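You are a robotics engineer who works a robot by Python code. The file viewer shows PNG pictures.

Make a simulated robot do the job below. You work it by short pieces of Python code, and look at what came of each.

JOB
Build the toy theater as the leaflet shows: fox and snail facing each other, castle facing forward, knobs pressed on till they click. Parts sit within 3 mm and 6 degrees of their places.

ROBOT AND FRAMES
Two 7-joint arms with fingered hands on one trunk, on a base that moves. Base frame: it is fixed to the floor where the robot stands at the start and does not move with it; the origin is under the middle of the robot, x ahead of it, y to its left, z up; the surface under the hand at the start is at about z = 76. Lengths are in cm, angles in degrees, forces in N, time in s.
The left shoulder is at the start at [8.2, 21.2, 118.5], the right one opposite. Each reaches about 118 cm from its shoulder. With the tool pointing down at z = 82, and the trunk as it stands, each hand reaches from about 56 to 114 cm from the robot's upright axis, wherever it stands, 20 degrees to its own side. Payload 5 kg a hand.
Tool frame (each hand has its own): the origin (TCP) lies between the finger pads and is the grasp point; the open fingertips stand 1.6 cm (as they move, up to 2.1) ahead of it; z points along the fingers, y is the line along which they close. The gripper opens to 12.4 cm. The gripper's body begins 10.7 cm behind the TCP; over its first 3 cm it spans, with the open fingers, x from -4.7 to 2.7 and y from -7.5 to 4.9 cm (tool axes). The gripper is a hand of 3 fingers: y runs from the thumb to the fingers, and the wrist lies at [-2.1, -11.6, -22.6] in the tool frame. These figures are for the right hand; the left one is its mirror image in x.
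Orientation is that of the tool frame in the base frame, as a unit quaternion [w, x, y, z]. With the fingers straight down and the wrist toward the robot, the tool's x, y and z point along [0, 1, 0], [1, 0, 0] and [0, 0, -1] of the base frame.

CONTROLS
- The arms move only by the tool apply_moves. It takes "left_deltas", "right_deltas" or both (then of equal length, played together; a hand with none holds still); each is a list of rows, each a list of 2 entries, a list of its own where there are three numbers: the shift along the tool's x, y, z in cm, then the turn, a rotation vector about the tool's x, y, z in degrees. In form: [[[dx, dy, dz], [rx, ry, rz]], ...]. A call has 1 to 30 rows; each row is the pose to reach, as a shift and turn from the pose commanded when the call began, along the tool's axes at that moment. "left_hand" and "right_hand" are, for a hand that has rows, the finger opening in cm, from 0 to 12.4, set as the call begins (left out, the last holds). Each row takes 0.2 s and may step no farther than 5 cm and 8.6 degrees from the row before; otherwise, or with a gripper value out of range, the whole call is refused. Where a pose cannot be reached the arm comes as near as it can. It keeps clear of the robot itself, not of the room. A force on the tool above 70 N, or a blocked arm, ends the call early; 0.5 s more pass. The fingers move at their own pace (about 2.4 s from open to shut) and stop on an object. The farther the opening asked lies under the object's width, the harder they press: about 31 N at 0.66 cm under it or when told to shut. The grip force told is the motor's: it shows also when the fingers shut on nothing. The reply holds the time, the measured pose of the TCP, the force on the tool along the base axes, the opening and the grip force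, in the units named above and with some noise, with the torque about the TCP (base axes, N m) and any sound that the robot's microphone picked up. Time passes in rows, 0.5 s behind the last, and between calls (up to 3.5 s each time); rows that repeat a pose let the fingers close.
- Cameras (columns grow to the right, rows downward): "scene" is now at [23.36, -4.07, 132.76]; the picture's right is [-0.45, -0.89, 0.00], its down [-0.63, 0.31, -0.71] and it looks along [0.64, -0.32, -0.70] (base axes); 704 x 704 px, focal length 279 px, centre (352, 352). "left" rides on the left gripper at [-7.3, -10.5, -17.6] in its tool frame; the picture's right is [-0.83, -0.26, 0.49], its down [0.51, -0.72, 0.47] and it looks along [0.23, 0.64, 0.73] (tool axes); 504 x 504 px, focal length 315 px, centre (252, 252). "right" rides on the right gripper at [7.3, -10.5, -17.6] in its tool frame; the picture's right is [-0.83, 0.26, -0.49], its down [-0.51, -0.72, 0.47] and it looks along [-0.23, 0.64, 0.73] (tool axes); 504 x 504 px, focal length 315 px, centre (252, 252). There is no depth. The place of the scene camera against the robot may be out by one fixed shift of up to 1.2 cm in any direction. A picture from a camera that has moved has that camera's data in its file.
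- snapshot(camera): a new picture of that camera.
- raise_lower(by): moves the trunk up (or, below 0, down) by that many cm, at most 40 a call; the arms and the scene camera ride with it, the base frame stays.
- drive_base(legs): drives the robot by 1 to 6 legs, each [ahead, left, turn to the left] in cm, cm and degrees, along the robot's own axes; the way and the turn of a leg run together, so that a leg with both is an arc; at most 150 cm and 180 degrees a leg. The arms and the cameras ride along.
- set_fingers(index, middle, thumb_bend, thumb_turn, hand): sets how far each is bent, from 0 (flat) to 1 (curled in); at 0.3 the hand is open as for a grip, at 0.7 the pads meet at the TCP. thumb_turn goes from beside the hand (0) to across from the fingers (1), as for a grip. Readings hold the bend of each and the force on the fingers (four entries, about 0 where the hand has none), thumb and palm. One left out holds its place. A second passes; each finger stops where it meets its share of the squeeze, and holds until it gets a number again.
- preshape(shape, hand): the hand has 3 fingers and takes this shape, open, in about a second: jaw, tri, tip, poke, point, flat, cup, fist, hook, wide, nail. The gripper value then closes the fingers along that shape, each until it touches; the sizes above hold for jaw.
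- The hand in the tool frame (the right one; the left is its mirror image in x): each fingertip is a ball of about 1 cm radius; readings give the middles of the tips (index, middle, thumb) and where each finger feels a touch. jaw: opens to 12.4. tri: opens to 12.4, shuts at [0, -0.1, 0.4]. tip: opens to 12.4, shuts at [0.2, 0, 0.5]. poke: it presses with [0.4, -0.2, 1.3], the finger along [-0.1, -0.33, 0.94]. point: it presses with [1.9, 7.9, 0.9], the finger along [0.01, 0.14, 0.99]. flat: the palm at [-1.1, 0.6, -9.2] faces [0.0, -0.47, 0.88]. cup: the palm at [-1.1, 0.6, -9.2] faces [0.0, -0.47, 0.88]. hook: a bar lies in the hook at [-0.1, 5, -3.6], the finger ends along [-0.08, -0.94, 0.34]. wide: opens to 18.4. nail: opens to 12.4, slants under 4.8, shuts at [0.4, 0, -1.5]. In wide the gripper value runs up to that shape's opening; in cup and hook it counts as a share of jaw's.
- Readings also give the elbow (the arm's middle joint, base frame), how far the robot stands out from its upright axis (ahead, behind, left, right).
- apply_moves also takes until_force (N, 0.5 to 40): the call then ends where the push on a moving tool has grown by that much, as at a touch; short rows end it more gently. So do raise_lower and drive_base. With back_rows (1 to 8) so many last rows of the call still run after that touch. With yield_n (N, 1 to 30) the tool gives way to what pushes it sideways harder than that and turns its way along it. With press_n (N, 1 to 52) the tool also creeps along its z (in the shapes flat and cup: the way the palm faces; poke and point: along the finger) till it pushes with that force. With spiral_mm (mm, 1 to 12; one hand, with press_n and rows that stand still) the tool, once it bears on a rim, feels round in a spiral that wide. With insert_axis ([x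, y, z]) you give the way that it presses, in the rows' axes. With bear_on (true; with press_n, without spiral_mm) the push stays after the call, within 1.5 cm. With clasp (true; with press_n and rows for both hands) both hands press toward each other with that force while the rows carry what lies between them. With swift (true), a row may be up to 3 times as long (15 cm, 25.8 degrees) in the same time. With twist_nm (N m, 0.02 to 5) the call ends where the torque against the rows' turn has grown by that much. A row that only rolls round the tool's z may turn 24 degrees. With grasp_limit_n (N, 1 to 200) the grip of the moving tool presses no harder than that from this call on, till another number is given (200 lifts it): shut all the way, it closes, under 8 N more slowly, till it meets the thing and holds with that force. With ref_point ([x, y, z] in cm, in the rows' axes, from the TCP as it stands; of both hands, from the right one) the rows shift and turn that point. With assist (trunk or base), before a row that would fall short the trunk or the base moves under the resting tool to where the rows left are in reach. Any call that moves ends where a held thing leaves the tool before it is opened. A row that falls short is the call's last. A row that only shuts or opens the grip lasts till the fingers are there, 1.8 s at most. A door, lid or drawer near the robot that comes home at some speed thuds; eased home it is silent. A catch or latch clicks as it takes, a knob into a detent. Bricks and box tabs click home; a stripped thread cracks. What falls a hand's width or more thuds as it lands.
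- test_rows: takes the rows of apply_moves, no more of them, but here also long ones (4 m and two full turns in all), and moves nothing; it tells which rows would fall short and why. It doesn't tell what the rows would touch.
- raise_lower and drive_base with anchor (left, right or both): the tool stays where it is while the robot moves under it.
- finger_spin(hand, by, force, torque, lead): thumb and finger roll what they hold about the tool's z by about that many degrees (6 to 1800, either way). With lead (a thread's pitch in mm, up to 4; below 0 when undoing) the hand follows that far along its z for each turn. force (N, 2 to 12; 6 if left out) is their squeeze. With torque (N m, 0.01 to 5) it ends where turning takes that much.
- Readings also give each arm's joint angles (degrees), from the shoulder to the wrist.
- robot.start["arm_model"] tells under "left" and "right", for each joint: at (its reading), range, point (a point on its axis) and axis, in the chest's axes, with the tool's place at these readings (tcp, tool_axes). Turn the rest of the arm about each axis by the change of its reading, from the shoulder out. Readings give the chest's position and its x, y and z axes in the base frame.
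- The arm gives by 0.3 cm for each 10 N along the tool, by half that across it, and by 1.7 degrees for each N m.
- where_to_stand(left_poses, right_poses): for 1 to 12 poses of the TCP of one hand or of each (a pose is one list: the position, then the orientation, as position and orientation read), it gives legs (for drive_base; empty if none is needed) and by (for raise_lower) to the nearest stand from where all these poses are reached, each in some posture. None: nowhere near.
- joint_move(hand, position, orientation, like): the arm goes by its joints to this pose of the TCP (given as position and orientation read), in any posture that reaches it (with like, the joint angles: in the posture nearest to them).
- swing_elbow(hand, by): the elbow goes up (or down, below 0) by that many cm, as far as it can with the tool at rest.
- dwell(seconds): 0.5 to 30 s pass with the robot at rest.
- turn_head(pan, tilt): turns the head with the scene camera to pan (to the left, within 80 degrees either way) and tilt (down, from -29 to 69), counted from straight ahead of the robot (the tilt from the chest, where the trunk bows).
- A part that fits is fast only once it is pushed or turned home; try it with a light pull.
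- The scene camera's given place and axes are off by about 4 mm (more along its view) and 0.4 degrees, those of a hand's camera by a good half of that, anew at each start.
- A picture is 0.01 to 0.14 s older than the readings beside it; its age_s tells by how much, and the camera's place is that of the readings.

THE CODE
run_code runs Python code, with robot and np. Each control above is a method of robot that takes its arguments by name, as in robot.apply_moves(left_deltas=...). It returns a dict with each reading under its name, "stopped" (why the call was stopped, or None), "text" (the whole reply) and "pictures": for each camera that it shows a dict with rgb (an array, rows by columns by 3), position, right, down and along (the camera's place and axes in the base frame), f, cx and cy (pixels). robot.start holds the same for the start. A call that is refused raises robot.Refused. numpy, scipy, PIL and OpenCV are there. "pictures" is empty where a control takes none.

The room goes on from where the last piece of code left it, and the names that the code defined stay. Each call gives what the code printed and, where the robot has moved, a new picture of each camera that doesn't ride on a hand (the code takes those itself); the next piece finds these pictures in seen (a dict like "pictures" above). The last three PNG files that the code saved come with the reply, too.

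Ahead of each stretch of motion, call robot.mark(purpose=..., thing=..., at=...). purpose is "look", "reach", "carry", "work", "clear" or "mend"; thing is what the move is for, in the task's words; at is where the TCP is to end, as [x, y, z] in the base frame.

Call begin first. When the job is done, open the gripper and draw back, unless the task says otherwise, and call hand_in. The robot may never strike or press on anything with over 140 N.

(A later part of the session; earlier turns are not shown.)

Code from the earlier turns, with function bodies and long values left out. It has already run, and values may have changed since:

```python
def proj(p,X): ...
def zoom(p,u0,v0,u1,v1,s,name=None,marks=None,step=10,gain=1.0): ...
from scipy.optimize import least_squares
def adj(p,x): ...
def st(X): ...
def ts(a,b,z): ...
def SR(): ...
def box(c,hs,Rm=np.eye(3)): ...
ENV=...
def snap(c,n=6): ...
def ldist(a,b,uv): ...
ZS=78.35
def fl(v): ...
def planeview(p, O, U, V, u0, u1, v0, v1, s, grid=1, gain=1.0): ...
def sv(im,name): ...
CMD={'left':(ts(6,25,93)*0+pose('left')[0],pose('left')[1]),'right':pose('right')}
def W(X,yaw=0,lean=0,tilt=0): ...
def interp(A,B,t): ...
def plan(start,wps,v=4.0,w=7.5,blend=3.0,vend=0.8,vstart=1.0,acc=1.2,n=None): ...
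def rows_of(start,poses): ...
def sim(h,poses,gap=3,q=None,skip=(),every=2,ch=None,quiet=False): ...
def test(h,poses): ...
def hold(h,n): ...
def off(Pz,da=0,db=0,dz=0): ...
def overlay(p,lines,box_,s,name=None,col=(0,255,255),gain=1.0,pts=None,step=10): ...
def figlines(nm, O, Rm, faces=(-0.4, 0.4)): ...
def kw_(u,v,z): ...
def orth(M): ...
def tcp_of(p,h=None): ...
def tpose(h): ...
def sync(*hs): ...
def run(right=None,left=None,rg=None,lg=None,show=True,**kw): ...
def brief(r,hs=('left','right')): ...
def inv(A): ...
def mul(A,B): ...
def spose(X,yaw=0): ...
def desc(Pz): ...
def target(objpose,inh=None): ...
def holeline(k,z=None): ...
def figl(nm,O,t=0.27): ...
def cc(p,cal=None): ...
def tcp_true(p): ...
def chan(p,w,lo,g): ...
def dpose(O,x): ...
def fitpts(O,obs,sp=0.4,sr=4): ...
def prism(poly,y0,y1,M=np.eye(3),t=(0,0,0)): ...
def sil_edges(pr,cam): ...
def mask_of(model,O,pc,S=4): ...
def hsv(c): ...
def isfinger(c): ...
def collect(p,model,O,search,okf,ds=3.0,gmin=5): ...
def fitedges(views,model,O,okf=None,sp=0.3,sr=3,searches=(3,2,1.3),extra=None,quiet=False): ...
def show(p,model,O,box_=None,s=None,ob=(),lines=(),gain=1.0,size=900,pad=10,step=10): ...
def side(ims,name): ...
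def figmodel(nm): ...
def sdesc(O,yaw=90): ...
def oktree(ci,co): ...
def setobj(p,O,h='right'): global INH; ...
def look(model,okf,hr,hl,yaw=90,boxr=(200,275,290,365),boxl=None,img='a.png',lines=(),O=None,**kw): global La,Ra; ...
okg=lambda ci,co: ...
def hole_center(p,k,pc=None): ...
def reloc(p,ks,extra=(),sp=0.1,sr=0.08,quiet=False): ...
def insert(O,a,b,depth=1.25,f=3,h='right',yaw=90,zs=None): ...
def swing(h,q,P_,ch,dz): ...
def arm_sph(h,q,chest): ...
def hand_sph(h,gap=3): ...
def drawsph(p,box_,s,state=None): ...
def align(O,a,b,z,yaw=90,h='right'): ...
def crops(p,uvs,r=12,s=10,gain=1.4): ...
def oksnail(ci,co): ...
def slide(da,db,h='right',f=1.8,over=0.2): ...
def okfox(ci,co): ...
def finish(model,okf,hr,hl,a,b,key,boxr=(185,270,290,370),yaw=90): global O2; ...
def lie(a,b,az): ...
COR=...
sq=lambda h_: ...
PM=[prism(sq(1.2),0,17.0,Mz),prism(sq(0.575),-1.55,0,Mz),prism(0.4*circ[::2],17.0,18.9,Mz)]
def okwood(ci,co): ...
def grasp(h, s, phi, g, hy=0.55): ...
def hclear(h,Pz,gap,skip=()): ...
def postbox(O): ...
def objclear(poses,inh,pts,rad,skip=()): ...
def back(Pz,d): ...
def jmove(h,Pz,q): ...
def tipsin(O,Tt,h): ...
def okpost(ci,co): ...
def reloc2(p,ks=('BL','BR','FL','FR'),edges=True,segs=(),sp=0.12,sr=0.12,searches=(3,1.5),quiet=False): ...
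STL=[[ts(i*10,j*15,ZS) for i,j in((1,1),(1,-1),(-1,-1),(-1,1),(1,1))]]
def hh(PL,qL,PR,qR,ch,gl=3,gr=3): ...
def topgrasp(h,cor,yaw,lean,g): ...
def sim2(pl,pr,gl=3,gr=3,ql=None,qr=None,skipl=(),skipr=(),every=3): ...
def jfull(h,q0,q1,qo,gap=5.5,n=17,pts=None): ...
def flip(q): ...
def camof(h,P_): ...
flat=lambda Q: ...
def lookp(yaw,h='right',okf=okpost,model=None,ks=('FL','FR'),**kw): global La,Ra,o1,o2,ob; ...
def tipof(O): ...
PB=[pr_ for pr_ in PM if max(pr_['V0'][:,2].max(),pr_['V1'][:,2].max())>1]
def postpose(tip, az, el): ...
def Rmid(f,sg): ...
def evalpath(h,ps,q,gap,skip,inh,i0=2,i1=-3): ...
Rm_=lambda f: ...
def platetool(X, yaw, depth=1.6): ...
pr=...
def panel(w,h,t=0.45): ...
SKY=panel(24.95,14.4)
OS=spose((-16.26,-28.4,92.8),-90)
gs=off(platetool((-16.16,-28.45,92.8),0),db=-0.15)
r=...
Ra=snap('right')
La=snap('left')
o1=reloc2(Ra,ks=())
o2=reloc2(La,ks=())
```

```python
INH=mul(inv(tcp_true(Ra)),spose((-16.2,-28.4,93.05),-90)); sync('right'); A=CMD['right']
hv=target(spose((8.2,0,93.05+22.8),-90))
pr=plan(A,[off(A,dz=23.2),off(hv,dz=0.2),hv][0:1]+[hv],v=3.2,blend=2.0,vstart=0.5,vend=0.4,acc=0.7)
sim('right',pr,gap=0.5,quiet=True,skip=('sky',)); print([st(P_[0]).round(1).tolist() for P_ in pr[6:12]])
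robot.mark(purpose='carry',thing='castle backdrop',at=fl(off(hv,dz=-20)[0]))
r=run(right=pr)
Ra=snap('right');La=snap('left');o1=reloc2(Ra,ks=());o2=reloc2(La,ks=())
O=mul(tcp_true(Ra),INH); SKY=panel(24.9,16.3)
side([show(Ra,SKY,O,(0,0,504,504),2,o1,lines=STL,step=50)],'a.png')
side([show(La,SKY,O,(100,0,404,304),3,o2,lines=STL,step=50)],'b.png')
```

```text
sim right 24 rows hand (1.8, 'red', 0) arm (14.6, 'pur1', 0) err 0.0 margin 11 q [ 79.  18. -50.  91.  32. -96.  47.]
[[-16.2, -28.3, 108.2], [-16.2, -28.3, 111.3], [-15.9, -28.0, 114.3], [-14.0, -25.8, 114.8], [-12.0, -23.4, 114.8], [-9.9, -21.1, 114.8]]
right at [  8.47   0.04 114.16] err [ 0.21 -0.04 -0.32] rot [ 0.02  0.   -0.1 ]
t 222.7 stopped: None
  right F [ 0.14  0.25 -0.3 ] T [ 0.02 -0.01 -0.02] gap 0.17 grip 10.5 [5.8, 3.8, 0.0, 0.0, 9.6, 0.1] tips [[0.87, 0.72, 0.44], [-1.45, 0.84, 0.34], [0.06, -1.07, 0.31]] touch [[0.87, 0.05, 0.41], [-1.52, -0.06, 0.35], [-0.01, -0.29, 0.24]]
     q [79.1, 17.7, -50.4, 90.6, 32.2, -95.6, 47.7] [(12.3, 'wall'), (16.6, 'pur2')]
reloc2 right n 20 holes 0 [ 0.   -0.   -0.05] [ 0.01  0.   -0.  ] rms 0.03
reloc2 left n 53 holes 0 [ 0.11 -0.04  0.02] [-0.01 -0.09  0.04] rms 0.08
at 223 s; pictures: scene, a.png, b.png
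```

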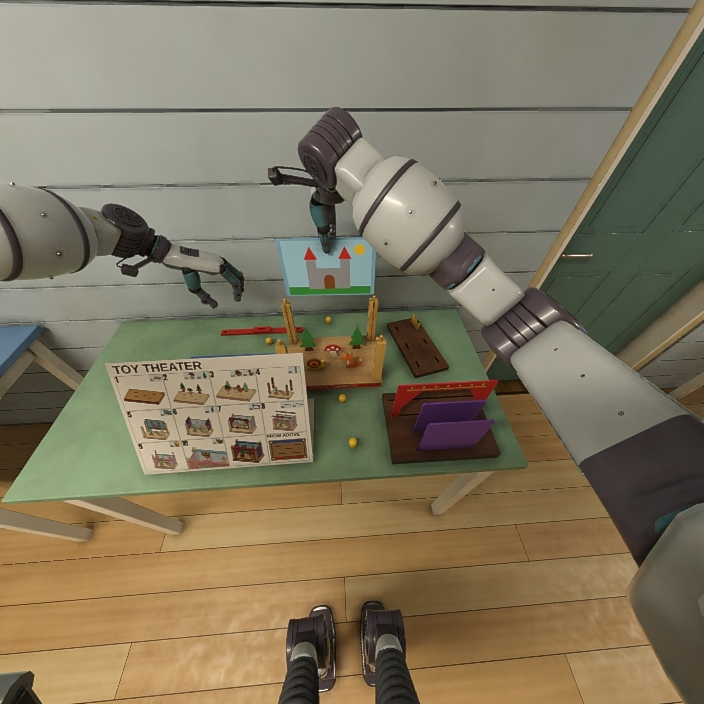

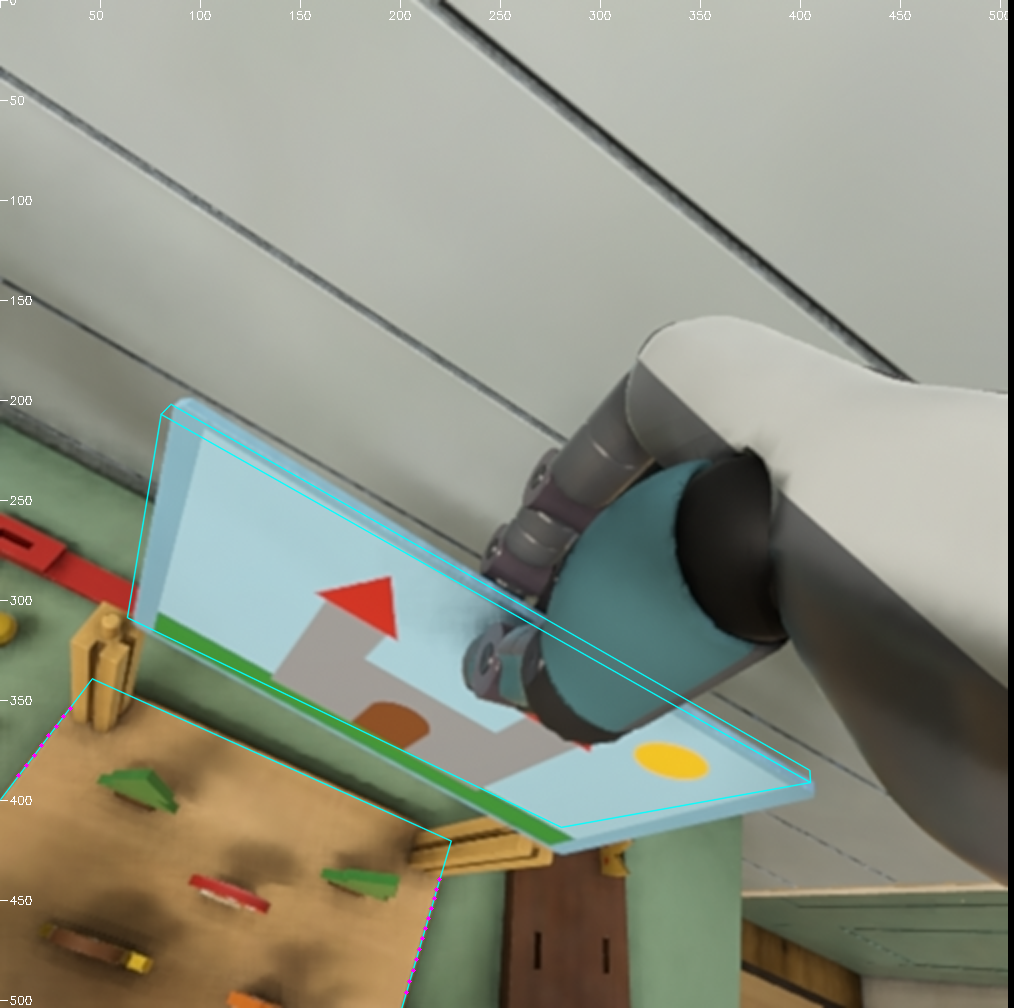

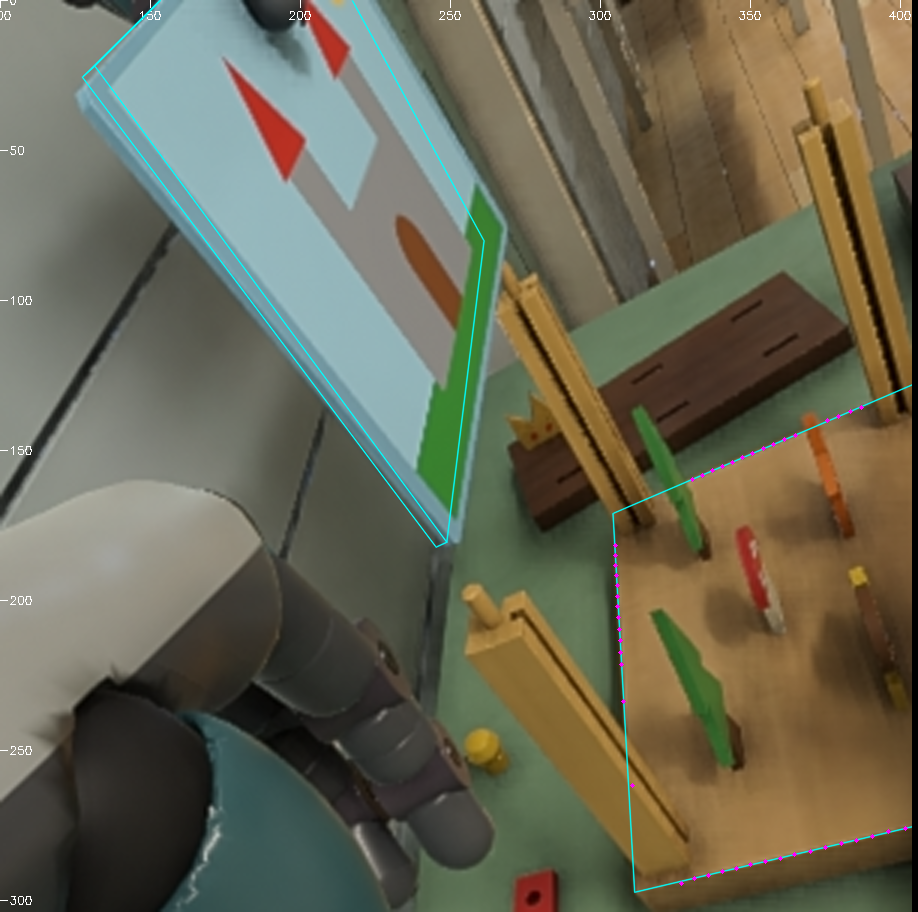

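```python
PBODY=[PM[0]]
def reloc3(p,objs,sp=0.12,sr=0.12,searches=(2.5,1.5),quiet=False,edges=True):
    p.pop('adj',None); pc0=cc(p); x=np.zeros(6); Wd=p['rgb'].shape[0]
    oe=reloc2(p,ks=(),quiet=True) if edges else []
    x=p.get('adj',x); pc=cc(p); E=[]
    cs=[ts(i*10,j*15,ZS) for i,j in((1,1),(1,-1),(-1,-1),(-1,1))]
    for o in oe:
        d=[abs(ldist(proj(pc,np.array([cs[i]*0.6+cs[(i+1)%4]*0.4])),proj(pc,np.array([cs[i]*0.4+cs[(i+1)%4]*0.6])),o[3][None])[0]) for i in range(4)]; i=int(np.argmin(d))
        E.append((cs[i]*0.6+cs[(i+1)%4]*0.4,cs[i]*0.4+cs[(i+1)%4]*0.6,o[3],0.45))
    for s in searches:
        p['adj']=x; ob=list(E)
        for model,O,okf in objs:
            if (O[0]-pc0['position'])@pc0['along']<6: continue
            ob+=[(O[0]+O[1]@A,O[0]+O[1]@B,uv,0.6*w) for _,A,B,uv,w in collect(p,model,O,s,okf)]
        if not ob: print('nothing'); return []
        A_=np.array([o[0] for o in ob]);B_=np.array([o[1] for o in ob]);UV=np.array([o[2] for o in ob]);w_=np.array([o[3] for o in ob])
        def res(x):
            q=adj(pc0,x); r=ldist(proj(q,A_),proj(q,B_),UV)*w_/0.3
            return np.r_[np.sign(r)*np.sqrt(2*np.log1p(r*r/2)),x/[sp,sp,sp,sr,sr,sr]]
        so=least_squares(res,x); x=so.x
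    p['adj']=x
    if not quiet: print('reloc3',p['cam'],'n',len(E),len(ob)-len(E),SR().T@x[:3],SR().T@x[3:],'rms',round(0.3*np.std(so.fun[:-6]),2))
    return [(p,None,None,o[2],1) for o in ob]
def okpost2(ci,co):
    h,s,v=hsv(ci); ho,so_,vo=hsv(co); return 28<h<48 and s>0.55 and v>0.2 and not (15<ho<50 and so_>0.35)
POSTS=lambda ks=('BL','BR','FL','FR'): [(PBODY,COR[k],okpost2) for k in ks]
o1=reloc3(Ra,POSTS());o2=reloc3(La,POSTS())
w_,h_=24.9,16.3
O=fitpts(O,[(Ra,(-w_/2,-0.23,0),(86,206)),(Ra,(w_/2,-0.23,0),(407,398)),(Ra,(w_/2,-0.23,-h_),(281,427)),(Ra,(-w_/2,-0.23,-h_),(65,310)),(La,(-w_/2,0.23,0),(125,30)),(La,(-w_/2,-0.23,-h_),(253,180)),(La,(w_/2,-0.23,-h_),(269,76))],sp=1,sr=6); print(sdesc(O,-90))
def oksky(ci,co):
    h,s,v=hsv(ci); ho,so_,vo=hsv(co); return 180<h<215 and s>0.12 and v>0.4 and not (170<ho<220 and so_>0.12)
def fitpanel(views,O,w,h,t,okf,free=(0,1),mk=panel,**kw):
    O,ob=fitedges(views,mk(w,h,t),O,okf,**kw); d=np.array([w,h,t]); pcs={id(p):cc(p) for p in views}
    def res(x):
        Q=dpose(O,x[:6]); dd=d.copy(); dd[list(free)]+=x[6:]; sc=np.array([dd[0]/w,dd[2]/t,dd[1]/h])
        r=np.concatenate([ldist(proj(pcs[id(p)],Q[0]+(np.array([o[1] for o in ob if o[0] is p])*sc)@Q[1].T),proj(pcs[id(p)],Q[0]+(np.array([o[2] for o in ob if o[0] is p])*sc)@Q[1].T),np.array([o[3] for o in ob if o[0] is p]))/0.4 for p in views if any(o[0] is p for o in ob)])
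        return np.r_[np.sign(r)*np.sqrt(2*np.log1p(r*r/2)),x[:6]/[1,1,1,5,5,5],x[6:]/0.5]
    so=least_squares(res,np.zeros(6+len(free))); d[list(free)]+=so.x[6:]; cov=np.sqrt(np.diag(np.linalg.inv(so.jac.T@so.jac)))
    print('dims',d,'sd',cov[6:],'rms',round(0.4*np.std(so.fun),2)); return dpose(O,so.x[:6]),d,ob
d=[w_,h_,0.45]
for i in range(2): O,d,ob=fitpanel([Ra,La],O,*d,oksky,free=(0,1,2),sp=0.5,sr=3)
print(sdesc(O,-90)); SKY=panel(*d)
side([show(Ra,SKY,O,(20,180,420,460),3,ob+o1,lines=STL,step=50)],'a.png')
side([show(La,SKY,O,(100,0,404,304),3,ob+o2,lines=STL,step=50)],'b.png')
```

```text
reloc3 right n 20 25 [-0.11 -0.01 -0.08] [0.   0.06 0.07] rms 0.06
reloc3 left n 53 159 [ 0.12 -0.1   0.  ] [ 0.02 -0.08  0.05] rms 0.16
pts res [ 0.6 -1.7  0.   1.  -0.8 -1.6 -0.5  1.7  1.5  0.4 -0.7 -0.3 -0.6 -1. ]
(array([  8.25,  -0.1 , 115.39]), array([-0.41,  2.2 , -2.33]))
fit n [168, 98] rms px 0.2 moved [-0.14  0.09  0.14 -0.37 -0.73 -0.75] sd [0.01 0.01 0.01 0.04 0.03 0.02]
dims [25.18 16.91  0.29] sd [0.05 0.09 0.03] rms 0.13
fit n [170, 98] rms px 0.11 moved [-0.   -0.    0.    0.01 -0.01 -0.  ] sd [0.01 0.   0.01 0.04 0.03 0.02]
dims [25.18 16.87  0.29] sd [0.05 0.06 0.03] rms 0.11
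(array([  8.4 ,  -0.04, 115.55]), array([-1.16,  2.67, -3.07]))
at 223 s; pictures: a.png, b.png
```

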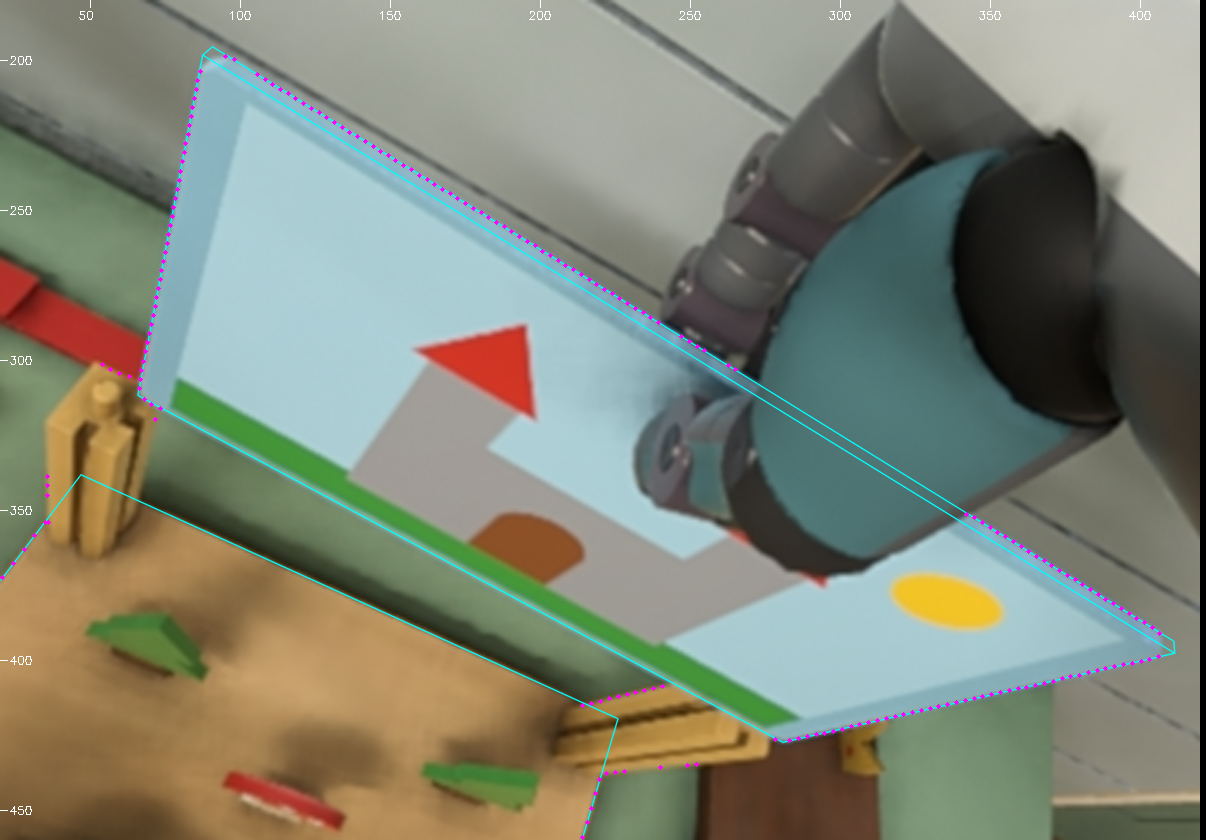

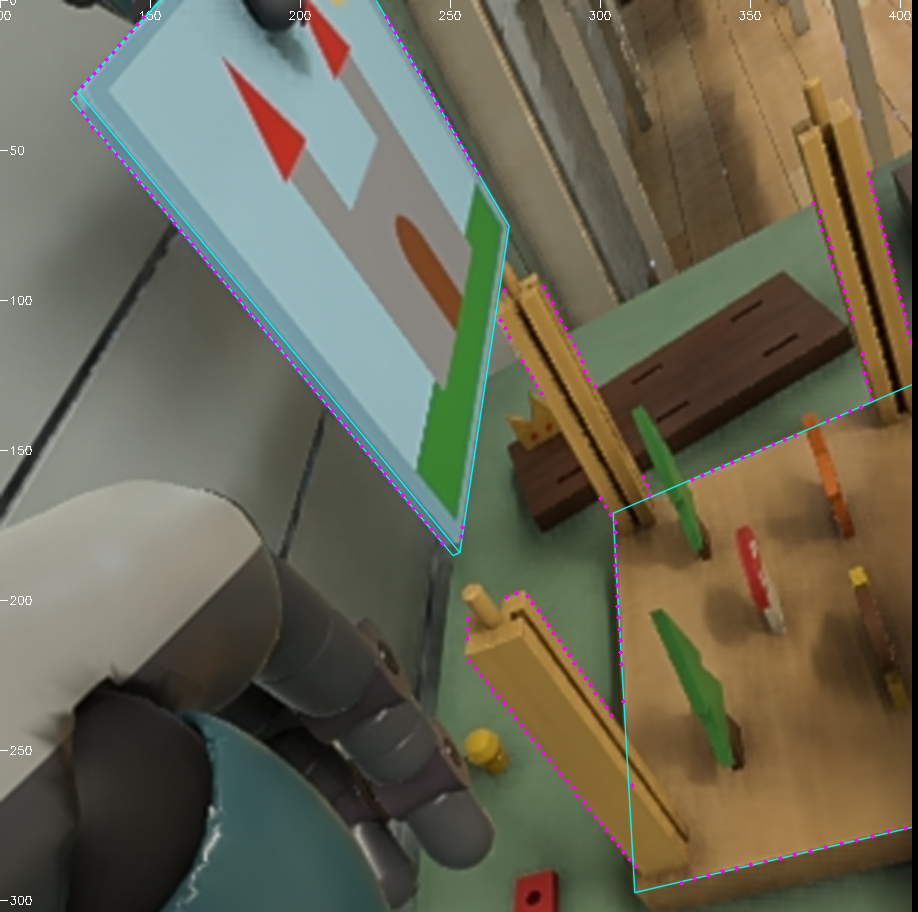

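```python
O,d,ob=fitpanel([Ra,La],O,25.1,16.8,0.36,oksky,free=(0,1),sp=0.5,sr=3); print(sdesc(O,-90)); DS=d.copy(); SKY=panel(*DS)
ZP=ZS+17.0
def corners(O,d): return np.array([st(O[0]+O[1]@[s*d[0]/2,0,-d[1]]) for s in (-1,1)])
print(corners(O,DS))
setobj(Ra,O)
T_=lambda zb,da=0,db=0: target(spose((8.2+da,db,zb+DS[1]),-90))
r=run(right=plan(CMD['right'],[T_(98.3),T_(96.2)],v=0.8,w=2,blend=0.3,vend=0.15,vstart=0.4))
def lookpanel(model,d,okf,yaw,ks=('BL','BR','FL','FR'),h='right',**kw):
    global Ra,La,o1,o2,ob
    Ra=snap('right');La=snap('left');o1=reloc3(Ra,POSTS(ks));o2=reloc3(La,POSTS(ks))
    O=mul(tcp_true(Ra if h=='right' else La),INH); print('expected',sdesc(O,yaw))
    O2,ob=fitedges([Ra,La],model,O,okf,**kw); print('measured',sdesc(O2,yaw)); print(corners(O2,d)); return O2
O=lookpanel(SKY,DS,oksky,-90,sp=0.3,sr=1.5)
def groove(k,face):
    # outline of a groove's mouth on the top of a post; face 'x' or 'y' in the post frame
    P_=np.array([[1.2,0.27,17],[0.6,0.27,17],[0.6,-0.27,17],[1.2,-0.27,17]])
    if face=='y': P_=P_[:,[1,0,2]]*[1,-1,1]
    return list(COR[k][0]+P_@COR[k][1].T)
GRV=[groove(k,f) for k in COR for f in 'xy']+[[COR[k][0]+COR[k][1]@[x,y,17] for x,y in np.vstack([sq(1.2),sq(1.2)[:1]])] for k in COR]
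def cornerviews(model,O,pts,name='b.png',r=20,s=9):
    ims=[]
    for p in (Ra,La):
        for X in pts:
            u,v=proj(cc(p),ts(*X)).round().astype(int)
            if r<=u<504-r and r<=v<504-r: ims.append(show(p,model,O,(u-r,v-r,u+r,v+r),s,lines=GRV,gain=1.2))
    side(ims,name)
cornerviews(SKY,O,[(8.2,12.5,ZP),(8.2,-12.5,ZP)])
```

```text
fit n [169, 99] rms px 0.13 moved [-0.01 -0.02 -0.02  0.05  0.06  0.05] sd [0.01 0.   0.01 0.04 0.03 0.02]
dims [25.08 16.77  0.36] sd [0.03 0.04] rms 0.13
(array([  8.38,  -0.02, 115.54]), array([-1.13,  2.62, -3.04]))
[[  8.27  12.19  98.52]
 [  6.95 -12.85  99.04]]
right at [  8.26   0.08 111.84] err [ 0.03 -0.02  0.33] rot [-0.23 -0.06 -0.07]
t 224.4 stopped: None
  right F [ 0.2   0.37 -1.1 ] T [-0.01  0.05  0.  ] gap 0.17 grip 10.7 [5.9, 3.7, 0.0, 0.0, 9.9, 0.0] tips [[0.87, 0.72, 0.44], [-1.45, 0.84, 0.34], [0.06, -1.07, 0.31]] touch [[0.92, 0.18, 0.43], [-1.48, 0.04, 0.44], [0.01, -0.22, 0.37]]
     q [76.2, 19.3, -50.6, 92.8, 30.9, -90.8, 46.4] [(12.5, 'wall'), (14.7, 'pur1')]
reloc3 right n 17 37 [ 0.01  0.   -0.03] [ 0.02 -0.03  0.06] rms 0.06
reloc3 left n 54 159 [ 0.12 -0.13  0.01] [ 0.03 -0.08  0.04] rms 0.16
expected (array([  8.26,   0.01, 113.27]), array([-0.21, -0.08, -0.01]))
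fit n [172, 102] rms px 0.17 moved [-0.    0.01  0.   -0.28 -0.05 -0.04] sd [0.01 0.01 0.01 0.04 0.03 0.02]
measured (array([  8.27,   0.01, 113.28]), array([-0.26,  0.2 , -0.05]))
[[  8.22  12.48  96.44]
 [  8.2  -12.61  96.56]]
at 224 s; pictures: scene, b.png
```

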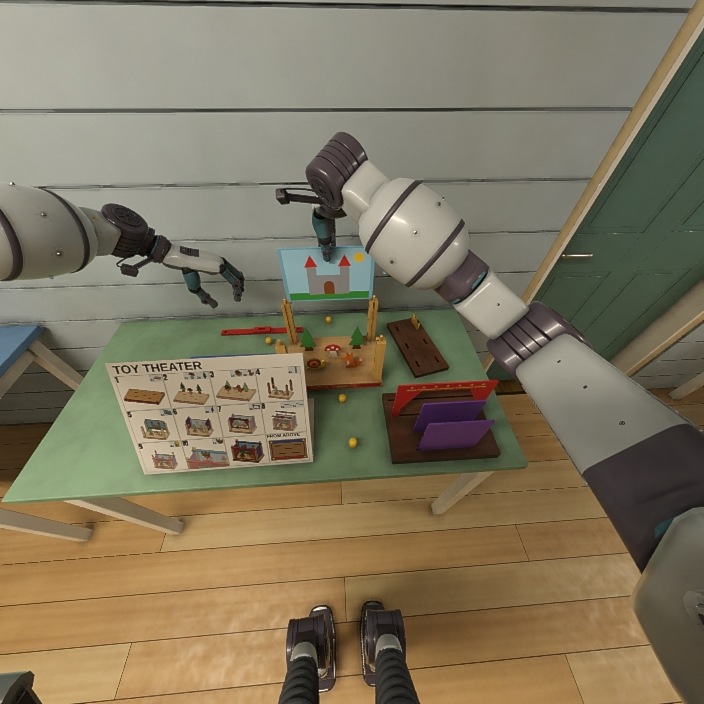

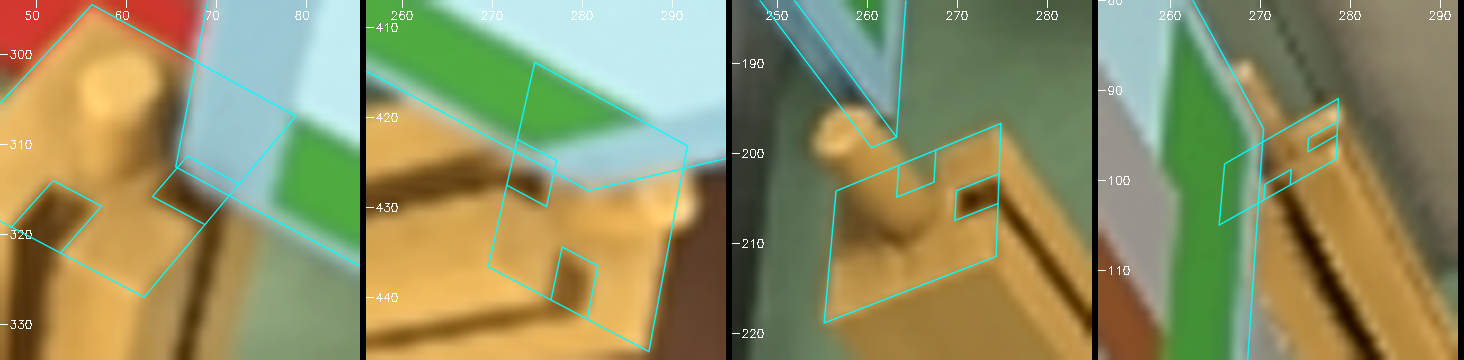

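```python
setobj(Ra,O); A=CMD['right']
r=run(right=[off(A,-0.01,0.05,-z) for z in (0.2,0.45,0.7,0.9,1.1,1.3,1.6,2.0,2.5,3.0)],until_force=2.2)
O=lookpanel(SKY,DS,oksky,-90,sp=0.3,sr=1.5)
cornerviews(SKY,O,[(8.2,12.5,ZP),(8.2,-12.5,ZP)])
```

```text
right at [  8.3    0.07 108.71] err [ 0.02 -0.08 -0.1 ] rot [ 0.1  0.1 -0.1]
t 226.8 stopped: None
  right F [-0.3   0.33 -0.3 ] T [ 0.    0.   -0.02] gap 0.01 grip 10.9 [6.1, 3.5, 0.1, 0.0, 9.5, 0.1] tips [[0.75, 0.92, 0.56], [-1.67, 0.76, 0.5], [0.08, -1.18, 0.39]] touch [[0.96, 0.17, 0.46], [-1.43, -0.01, 0.46], [0.01, -0.26, 0.37]]
     q [74.0, 19.5, -51.3, 92.6, 29.4, -88.7, 46.6] [(12.6, 'wall'), (13.0, 'pur1')]
reloc3 right n 17 34 [ 0.03 -0.09 -0.  ] [0.03 0.02 0.03] rms 0.15
reloc3 left n 51 151 [ 0.05 -0.22 -0.03] [ 0.08 -0.15  0.06] rms 0.17
expected (array([  8.3 ,  -0.09, 110.17]), array([-0.13,  0.32, -0.11]))
fit n [171, 79] rms px 0.22 moved [ 0.09  0.01 -0.03 -0.06  1.43 -0.02] sd [0.01 0.01 0.01 0.06 0.03 0.02]
measured (array([  8.31,  -0.18, 110.14]), array([ 1.3 ,  0.38, -0.14]))
[[  8.23  12.74  93.66]
 [  8.17 -12.34  93.09]]
at 227 s; pictures: scene, b.png
```

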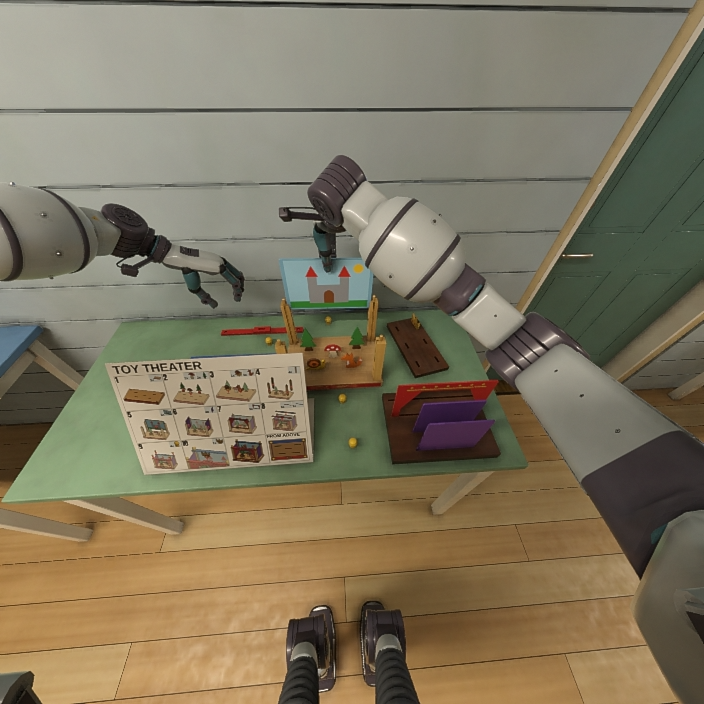

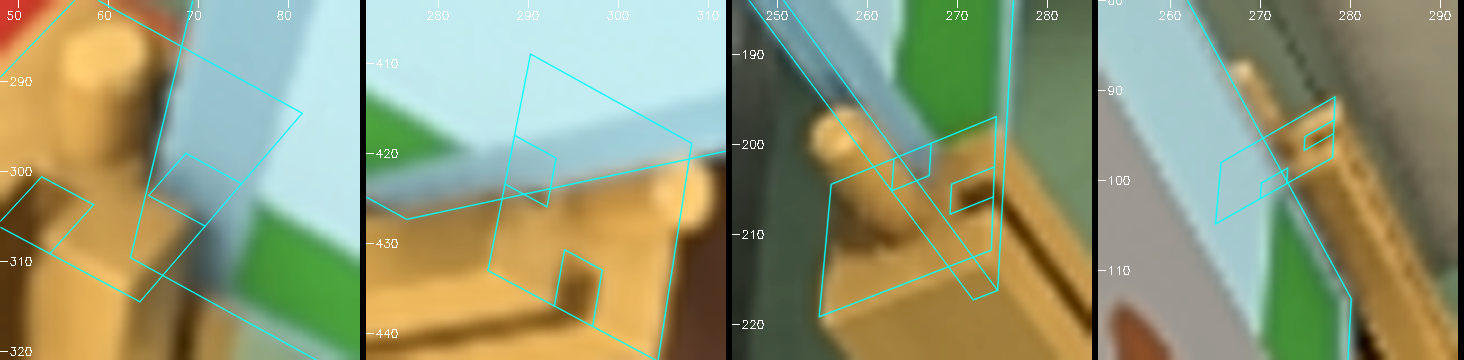

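```python
setobj(Ra,O)
r=run(right=[T_(92.9,-0.02),T_(92.2,-0.03)]+[T_(z,-0.03) for z in (91.2,90,88.7,87.4,86)],until_force=3)
O=lookpanel(SKY,DS,oksky,-90,ks=('FL','FR'),sp=0.3,sr=1.5)
side([show(Ra,SKY,O,(20,150,420,460),3,ob+o1,lines=GRV,step=50)],'a.png')
```

```text
right at [  8.26   0.25 101.38] err [0.07 0.1  0.05] rot [ 0.06 -0.06 -0.13]
t 230.2 stopped: None
  right F [ 0.15 -0.16 -0.3 ] T [-0.04 -0.03  0.06] gap 0.02 grip 10.9 [5.5, 3.9, 0.0, 0.0, 9.5, 0.0] tips [[0.75, 0.92, 0.56], [-1.67, 0.76, 0.5], [0.08, -1.06, 0.29]] touch [[0.91, 0.12, 0.41], [-1.59, 0.02, 0.46], [-0.07, -0.32, 0.42]]
     q [69.5, 19.8, -54.1, 91.0, 25.2, -83.4, 47.7] [(10.2, 'pBR'), (9.9, 'pur1')]
reloc3 right n 15 0 [-0.01  0.06 -0.01] [0.05 0.01 0.  ] rms 0.02
reloc3 left n 52 80 [ 0.12 -0.07  0.01] [ 0.   -0.05  0.06] rms 0.18
expected (array([  8.22,   0.17, 102.81]), array([ 0.1 , -0.05, -0.13]))
fit n [154, 51] rms px 0.25 moved [-0.07 -0.03  0.04  0.95 -0.95 -0.21] sd [0.01 0.01 0.01 0.08 0.06 0.04]
measured (array([  8.2 ,   0.24, 102.84]), array([-0.84, -1.  , -0.34]))
[[  8.56  12.53  85.89]
 [  8.41 -12.55  86.26]]
at 230 s; pictures: scene, a.png
```

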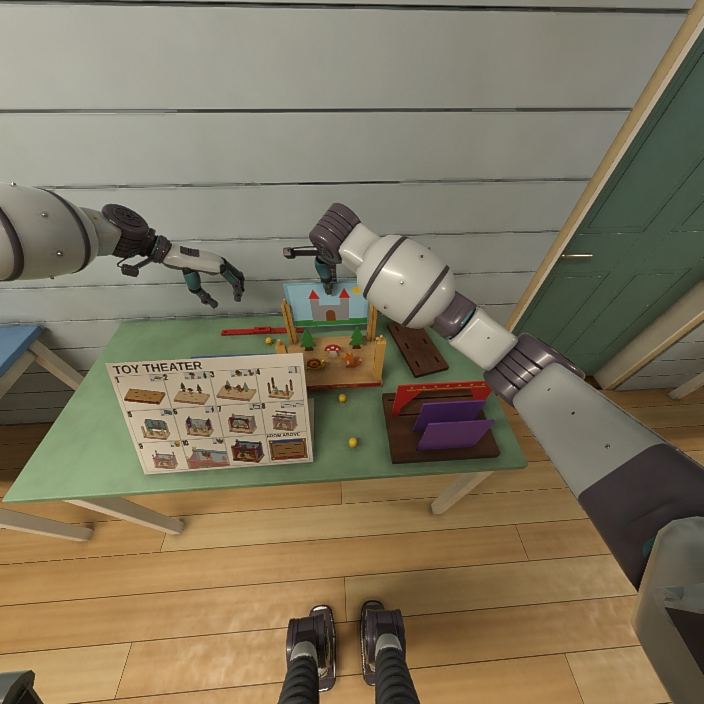

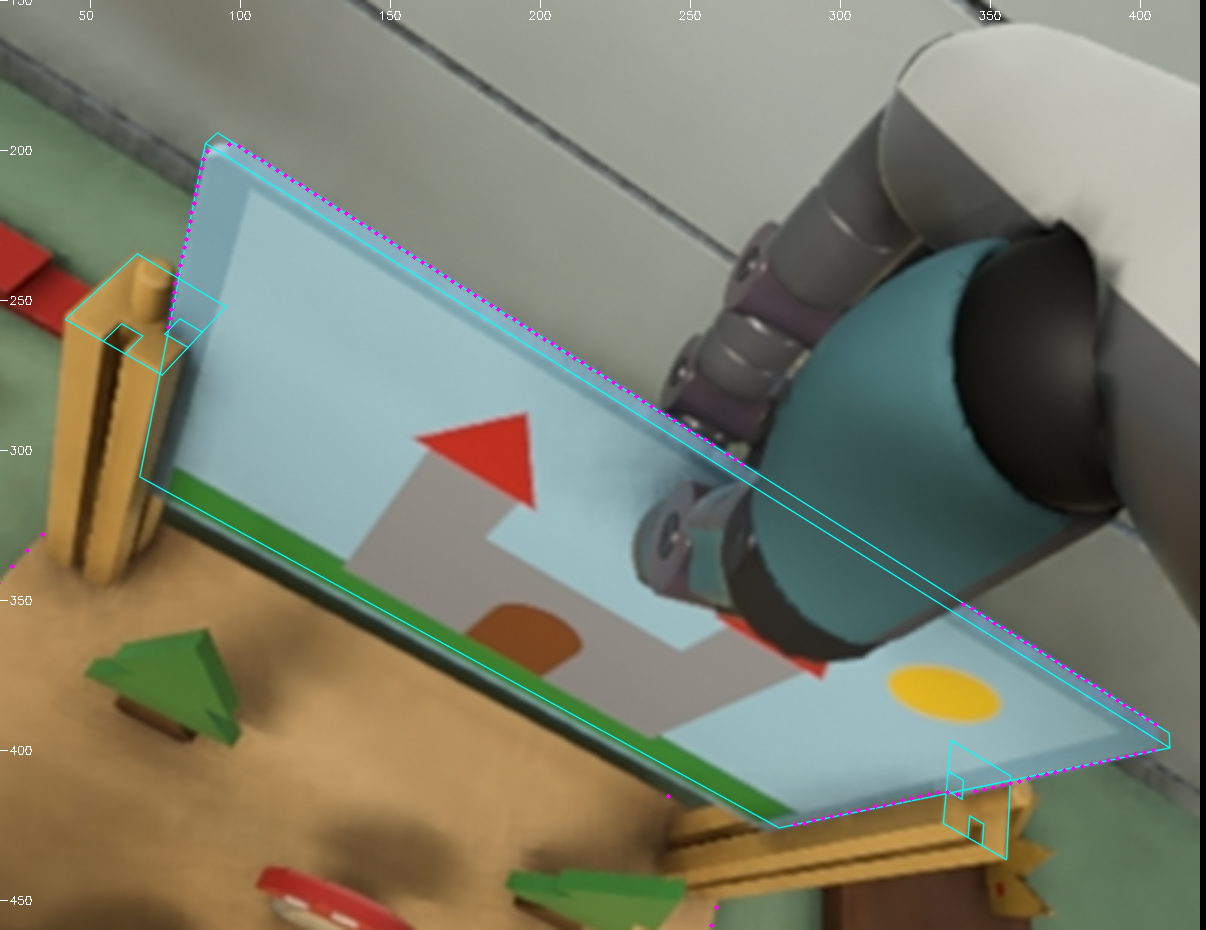

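```python
sync('right'); A=CMD['right']
r=run(right=[off(A,-0.03,-0.15,-z) for z in (1.2,2.6,4.0,5.3,6.3,6.9,7.3,7.6,7.9)],until_force=3.5)
Ra=snap('right');La=snap('left');o1=reloc3(Ra,POSTS(('FL','FR')));o2=reloc3(La,POSTS(('FL','FR')))
O=mul(tcp_true(Ra),INH); print(sdesc(O,-90),corners(O,DS))
OSK=spose((8.2,0,ZS+DS[1]),-90)
side([show(Ra,SKY,OSK,(20,150,420,460),3,(),lines=GRV,step=50)],'a.png')
side([show(La,SKY,OSK,(230,60,370,310),4,(),lines=GRV,step=50)],'b.png')
```

```text
right at [ 8.35  0.1  93.97] err [0.12 0.   0.49] rot [ 0.13 -0.02  0.05]
t 234.3 stopped: stopped in row 9 (right hand): the force on the tool changed by as much as was asked; the commanded pose now lies on the row's line, as far along as the tool got
  * stopped in row 9 (right hand) the force on the tool changed by as much as was asked; the commanded pose now lies on the row's line, as far along as the tool got
  right F [0.56 0.58 0.6 ] T [0.02 0.01 0.02] gap 0.09 grip 10.4 [5.9, 4.0, 0.0, 0.0, 9.9, 0.0] tips [[0.89, 0.86, 0.45], [-1.52, 0.82, 0.55], [0.11, -1.09, 0.36]] touch [[0.89, 0.18, 0.39], [-1.46, -0.06, 0.42], [-0.05, -0.33, 0.39]]
     q [65.4, 20.0, -55.8, 88.2, 21.9, -77.2, 48.6] [(6.4, 'tr'), (7.1, 'pur1')]
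reloc3 right n 12 0 [-0.   -0.02  0.04] [-0.02 -0.01 -0.  ] rms 0.02
reloc3 left n 39 79 [ 0.12 -0.03  0.02] [-0.02 -0.07  0.08] rms 0.18
(array([ 8.33, -0.08, 95.47]), array([ 0.16, -0.09, -0.08])) [[  8.38  12.51  78.73]
 [  8.34 -12.57  78.66]]
at 234 s; pictures: scene, a.png, b.png
```

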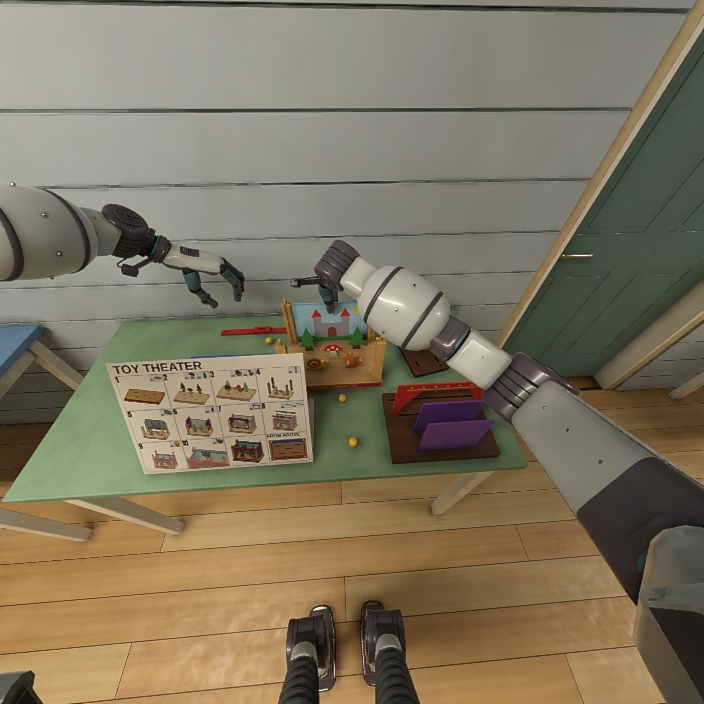

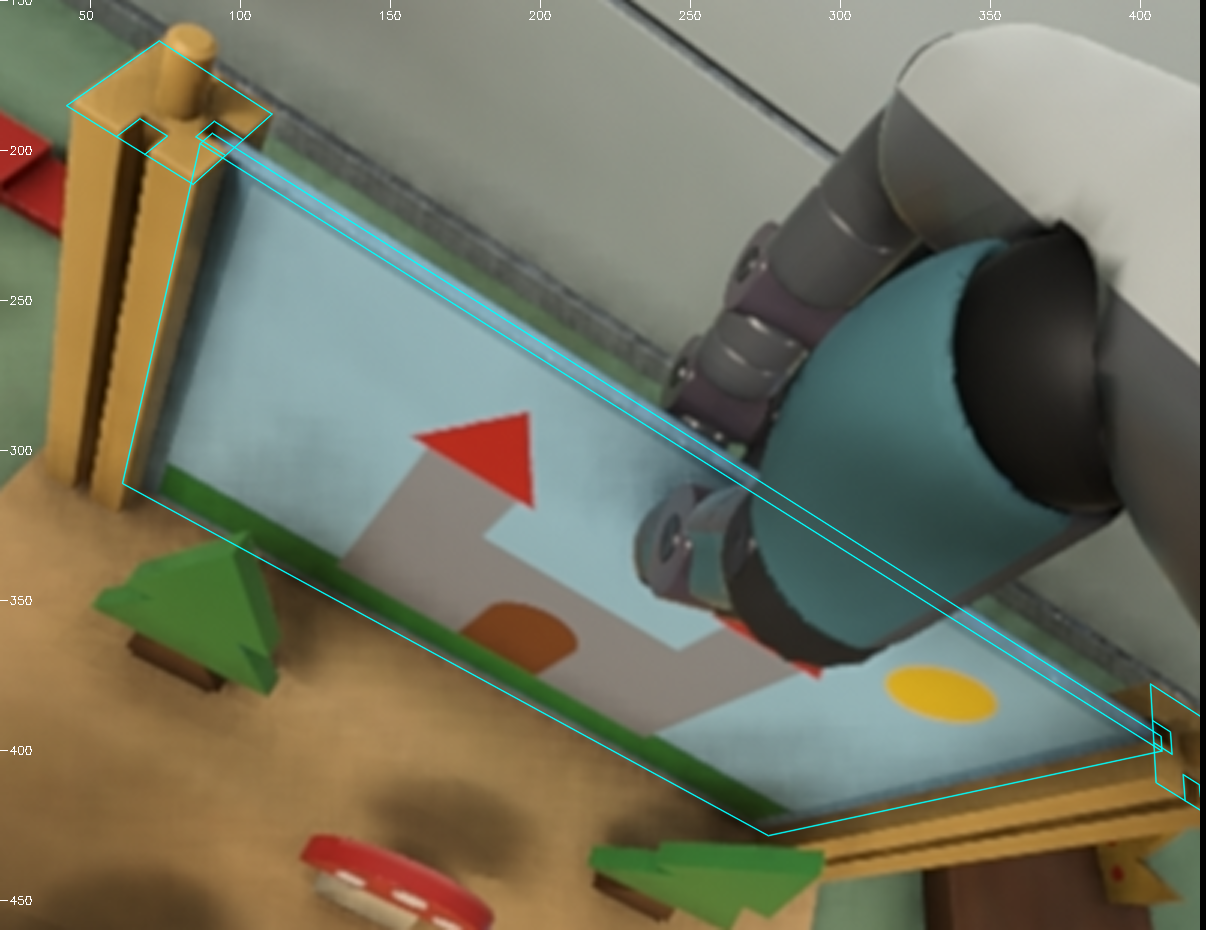

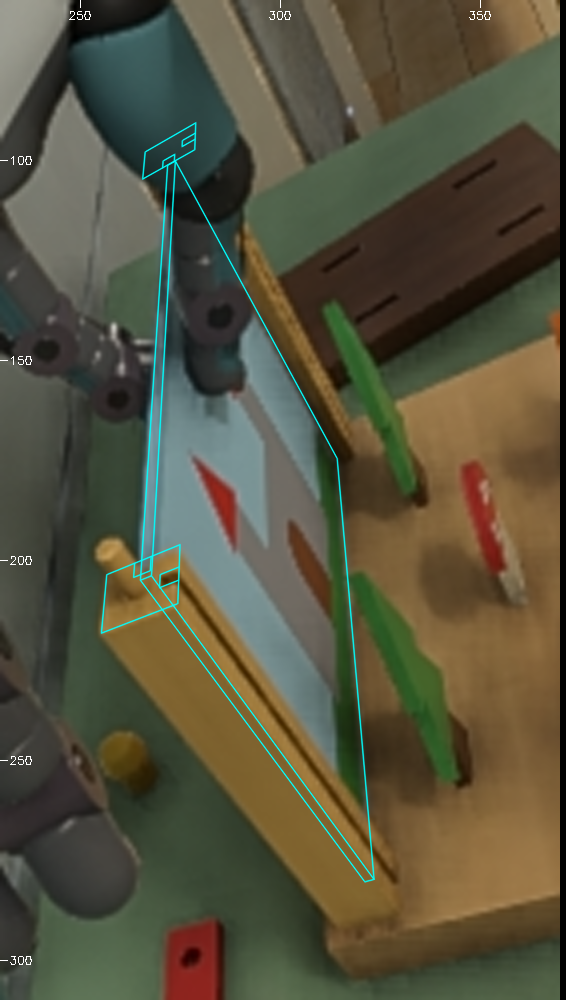

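```python
ENV['sky']=box([8.2,0,ZS+8.4],[0.25,12.5,8.4]); sync('right','left'); A=CMD['right']
ENV['red']=box([-20.95,-28.45,85.0],[0.35,12.55,8.1]); ENV['pur2']=box([-26.3,-28.45,85.0],[0.35,7.6,8.1]); ENV['pur1']=box([-31.3,-28.45,85.0],[0.4,7.6,8.1])
g1=platetool((-31.3,-28.45,93.1),180)
pr=hold('right',2)+plan(A,[off(A,dz=7),W((-8,-16,104),80),W((-26,-27,102),160),off(g1,dz=7),off(g1,dz=3.6)],blend=[3,6,4,2],vstart=0.5,vend=0.4,w=8)
q=sim('right',pr,gap=2.5,every=3); test('right',pr)
q=sim('right',[g1],q=q,gap=2,skip=('pur1',))
for b in (13.2,-13.2):
    f1=platetool((0,b,ZS+16.8),90)
    q2=sim('right',plan(g1,[off(g1,dz=22),off(f1,dz=20),f1],blend=2),q=q,every=3,gap=0.5,skip=('pur1',))
```

```text
0 [ 8.35  0.1  93.97] [ 65.  20. -56.  88.  22. -77.  48.] 0.0 [(0.8, 'sky'), (6.9, 'pur1')]
    3 [ 8.35  0.1  97.32] [ 67.  20. -55.  90.  24. -80.  48.] 0.0 [(1.2, 'sky'), (8.1, 'pur1')]
    6 [  4.5   -3.69 101.69] [ 68.  29. -52.  98.  39. -76.  31.] 0.0 [(4.9, 'sky'), (11.2, 'pur1')]
    9 [ -0.56  -8.67 102.62] [ 67.  38. -51. 102.  60. -70.   5.] 0.0 [(5.9, 'pFR'), (16.0, 'pur1')]
    12 [ -5.61 -13.64 103.56] [ 67.  45. -49. 103.  81. -72. -24.] 0.0 [(4.8, 'pFR'), (19.7, 'red')]
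    15 [-10.82 -17.72 103.69] [ 66.  48. -48. 103.  96. -81. -49.] 0.0 [(4.8, 'pFR'), (20.7, 'red')]
    18 [-16.16 -20.99 103.09] [ 65.  50. -49. 104. 104. -92. -69.] 0.0 [(8.0, 'pFR'), (20.8, 'red')]
    21 [-21.51 -24.26 102.5 ] [  65.   53.  -50.  107.  108. -103.  -87.] 0.0 [(7.9, 'red'), (20.9, 'red')]
    24 [-27.05 -27.28 101.35] [  64.   55.  -53.  114.  107. -113. -104.] 0.0 [(6.9, 'pur1'), (20.9, 'red')]
    27 [-31.37 -28.64  97.75] [  64.   58.  -60.  119.  102. -114. -117.] 0.0 [(3.6, 'pur1'), (19.1, 'pur1')]
    29 [-31.4  -28.65  95.55] [  62.   58.  -61.  119.  100. -113. -118.] 0.01 [(1.6, 'pur1'), (17.3, 'pur1')]
sim right 30 rows hand (0.8, 'sky', 0) arm (6.9, 'pur1', 0) err 0.01 margin 1 q [  62.   58.  -61.  119.  100. -113. -118.]
test: every row is in reach
    0 [-31.4  -28.65  91.95] [  60.   57.  -63.  117.   96. -111. -120.] 0.0 [(1.0, 'pur2'), (14.6, 'pur2')]
sim right 1 rows hand (1.0, 'pur2', 0) arm (14.6, 'pur2', 0) err 0.0 margin 4 q [  60.   57.  -63.  117.   96. -111. -120.]
    0 [-31.4  -28.65  93.54] [  61.   58.  -62.  118.   98. -112. -119.] 0.0 [(2.2, 'pur2'), (15.8, 'pur2')]
    3 [-31.4  -28.65 104.14] [  74.   60.  -65.  122.  111. -114. -114.] 0.0 [(10.2, 'pur2'), (25.0, 'pur2')]
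    6 [-29.67 -26.32 113.97] [  91.   59.  -72.  120.  124. -113. -105.] 0.0 [(19.5, 'pur2'), (33.6, 'pur2')]
    9 [-22.53 -16.73 114.06] [  93.   49.  -73.  109.  123. -101.  -88.] 0.0 [(19.3, 'pFR'), (31.5, 'wall')]
    12 [-15.4   -7.13 114.14] [ 94.  39. -74. 100. 120. -90. -72.] 0.0 [(14.5, 'leaflet'), (26.1, 'wall')]
    15 [ -8.26   2.46 114.23] [ 96.  30. -76.  90. 113. -78. -55.] 0.0 [(12.7, 'leaflet'), (21.9, 'wall')]
    18 [ -1.13  12.05 114.29] [ 99.  20. -79.  80. 105. -67. -37.] 0.0 [(16.1, 'pFL'), (18.5, 'wall')]
    21 [ -0.2   13.3  103.24] [ 93.  19. -83.  77. 100. -60. -38.] 0.0 [(6.7, 'pBL'), (18.2, 'wall')]
    24 [-0.2  13.3  95.48] [ 88.  18. -84.  74.  98. -57. -42.] 0.0 [(4.6, 'pBL'), (14.4, 'pFR')]
    25 [-0.2  13.3  94.33] [ 87.  18. -85.  74.  98. -56. -42.] 0.0 [(4.6, 'pBL'), (13.4, 'pFR')]
sim right 26 rows hand (2.2, 'pur2', 0) arm (13.4, 'pFR', 25) err 0.0 margin 1 q [ 87.  18. -85.  74.  98. -56. -42.]
    0 [-31.4  -28.65  93.53] [  61.   58.  -62.  118.   98. -112. -119.] 0.0 [(2.2, 'pur2'), (15.8, 'pur2')]
    3 [-31.4  -28.65 104.04] [  74.   60.  -65.  122.  111. -114. -114.] 0.0 [(10.1, 'pur2'), (24.9, 'pur2')]
    6 [-29.52 -27.71 113.97] [  91.   61.  -72.  119.  123. -113. -107.] 0.0 [(19.5, 'pur2'), (33.8, 'pur2')]
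    9 [-21.8  -23.86 114.07] [  92.   55.  -72.  108.  123. -104.  -93.] 0.0 [(19.5, 'red'), (31.0, 'wall')]
    12 [-14.07 -20.01 114.16] [ 93.  51. -72.  99. 121. -94. -79.] 0.0 [(16.1, 'pFR'), (25.6, 'wall')]
    15 [ -6.35 -16.16 114.25] [ 94.  46. -73.  91. 116. -83. -64.] 0.0 [(15.3, 'pFR'), (21.4, 'wall')]
    18 [ -0.2  -13.1  110.99] [ 94.  42. -75.  86. 110. -72. -51.] 0.0 [(13.2, 'pBR'), (18.7, 'wall')]
    21 [ -0.2  -13.1   99.88] [ 87.  42. -78.  84. 107. -66. -56.] 0.0 [(4.9, 'pBR'), (18.9, 'wall')]
    24 [ -0.2  -13.1   94.33] [ 83.  41. -79.  82. 106. -63. -59.] 0.0 [(4.4, 'tr'), (18.0, 'pBR')]
sim right 25 rows hand (2.2, 'pur2', 0) arm (15.8, 'pur2', 0) err 0.0 margin 1 q [ 83.  41. -79.  82. 106. -63. -59.]
at 234 s; pictures: scene
```

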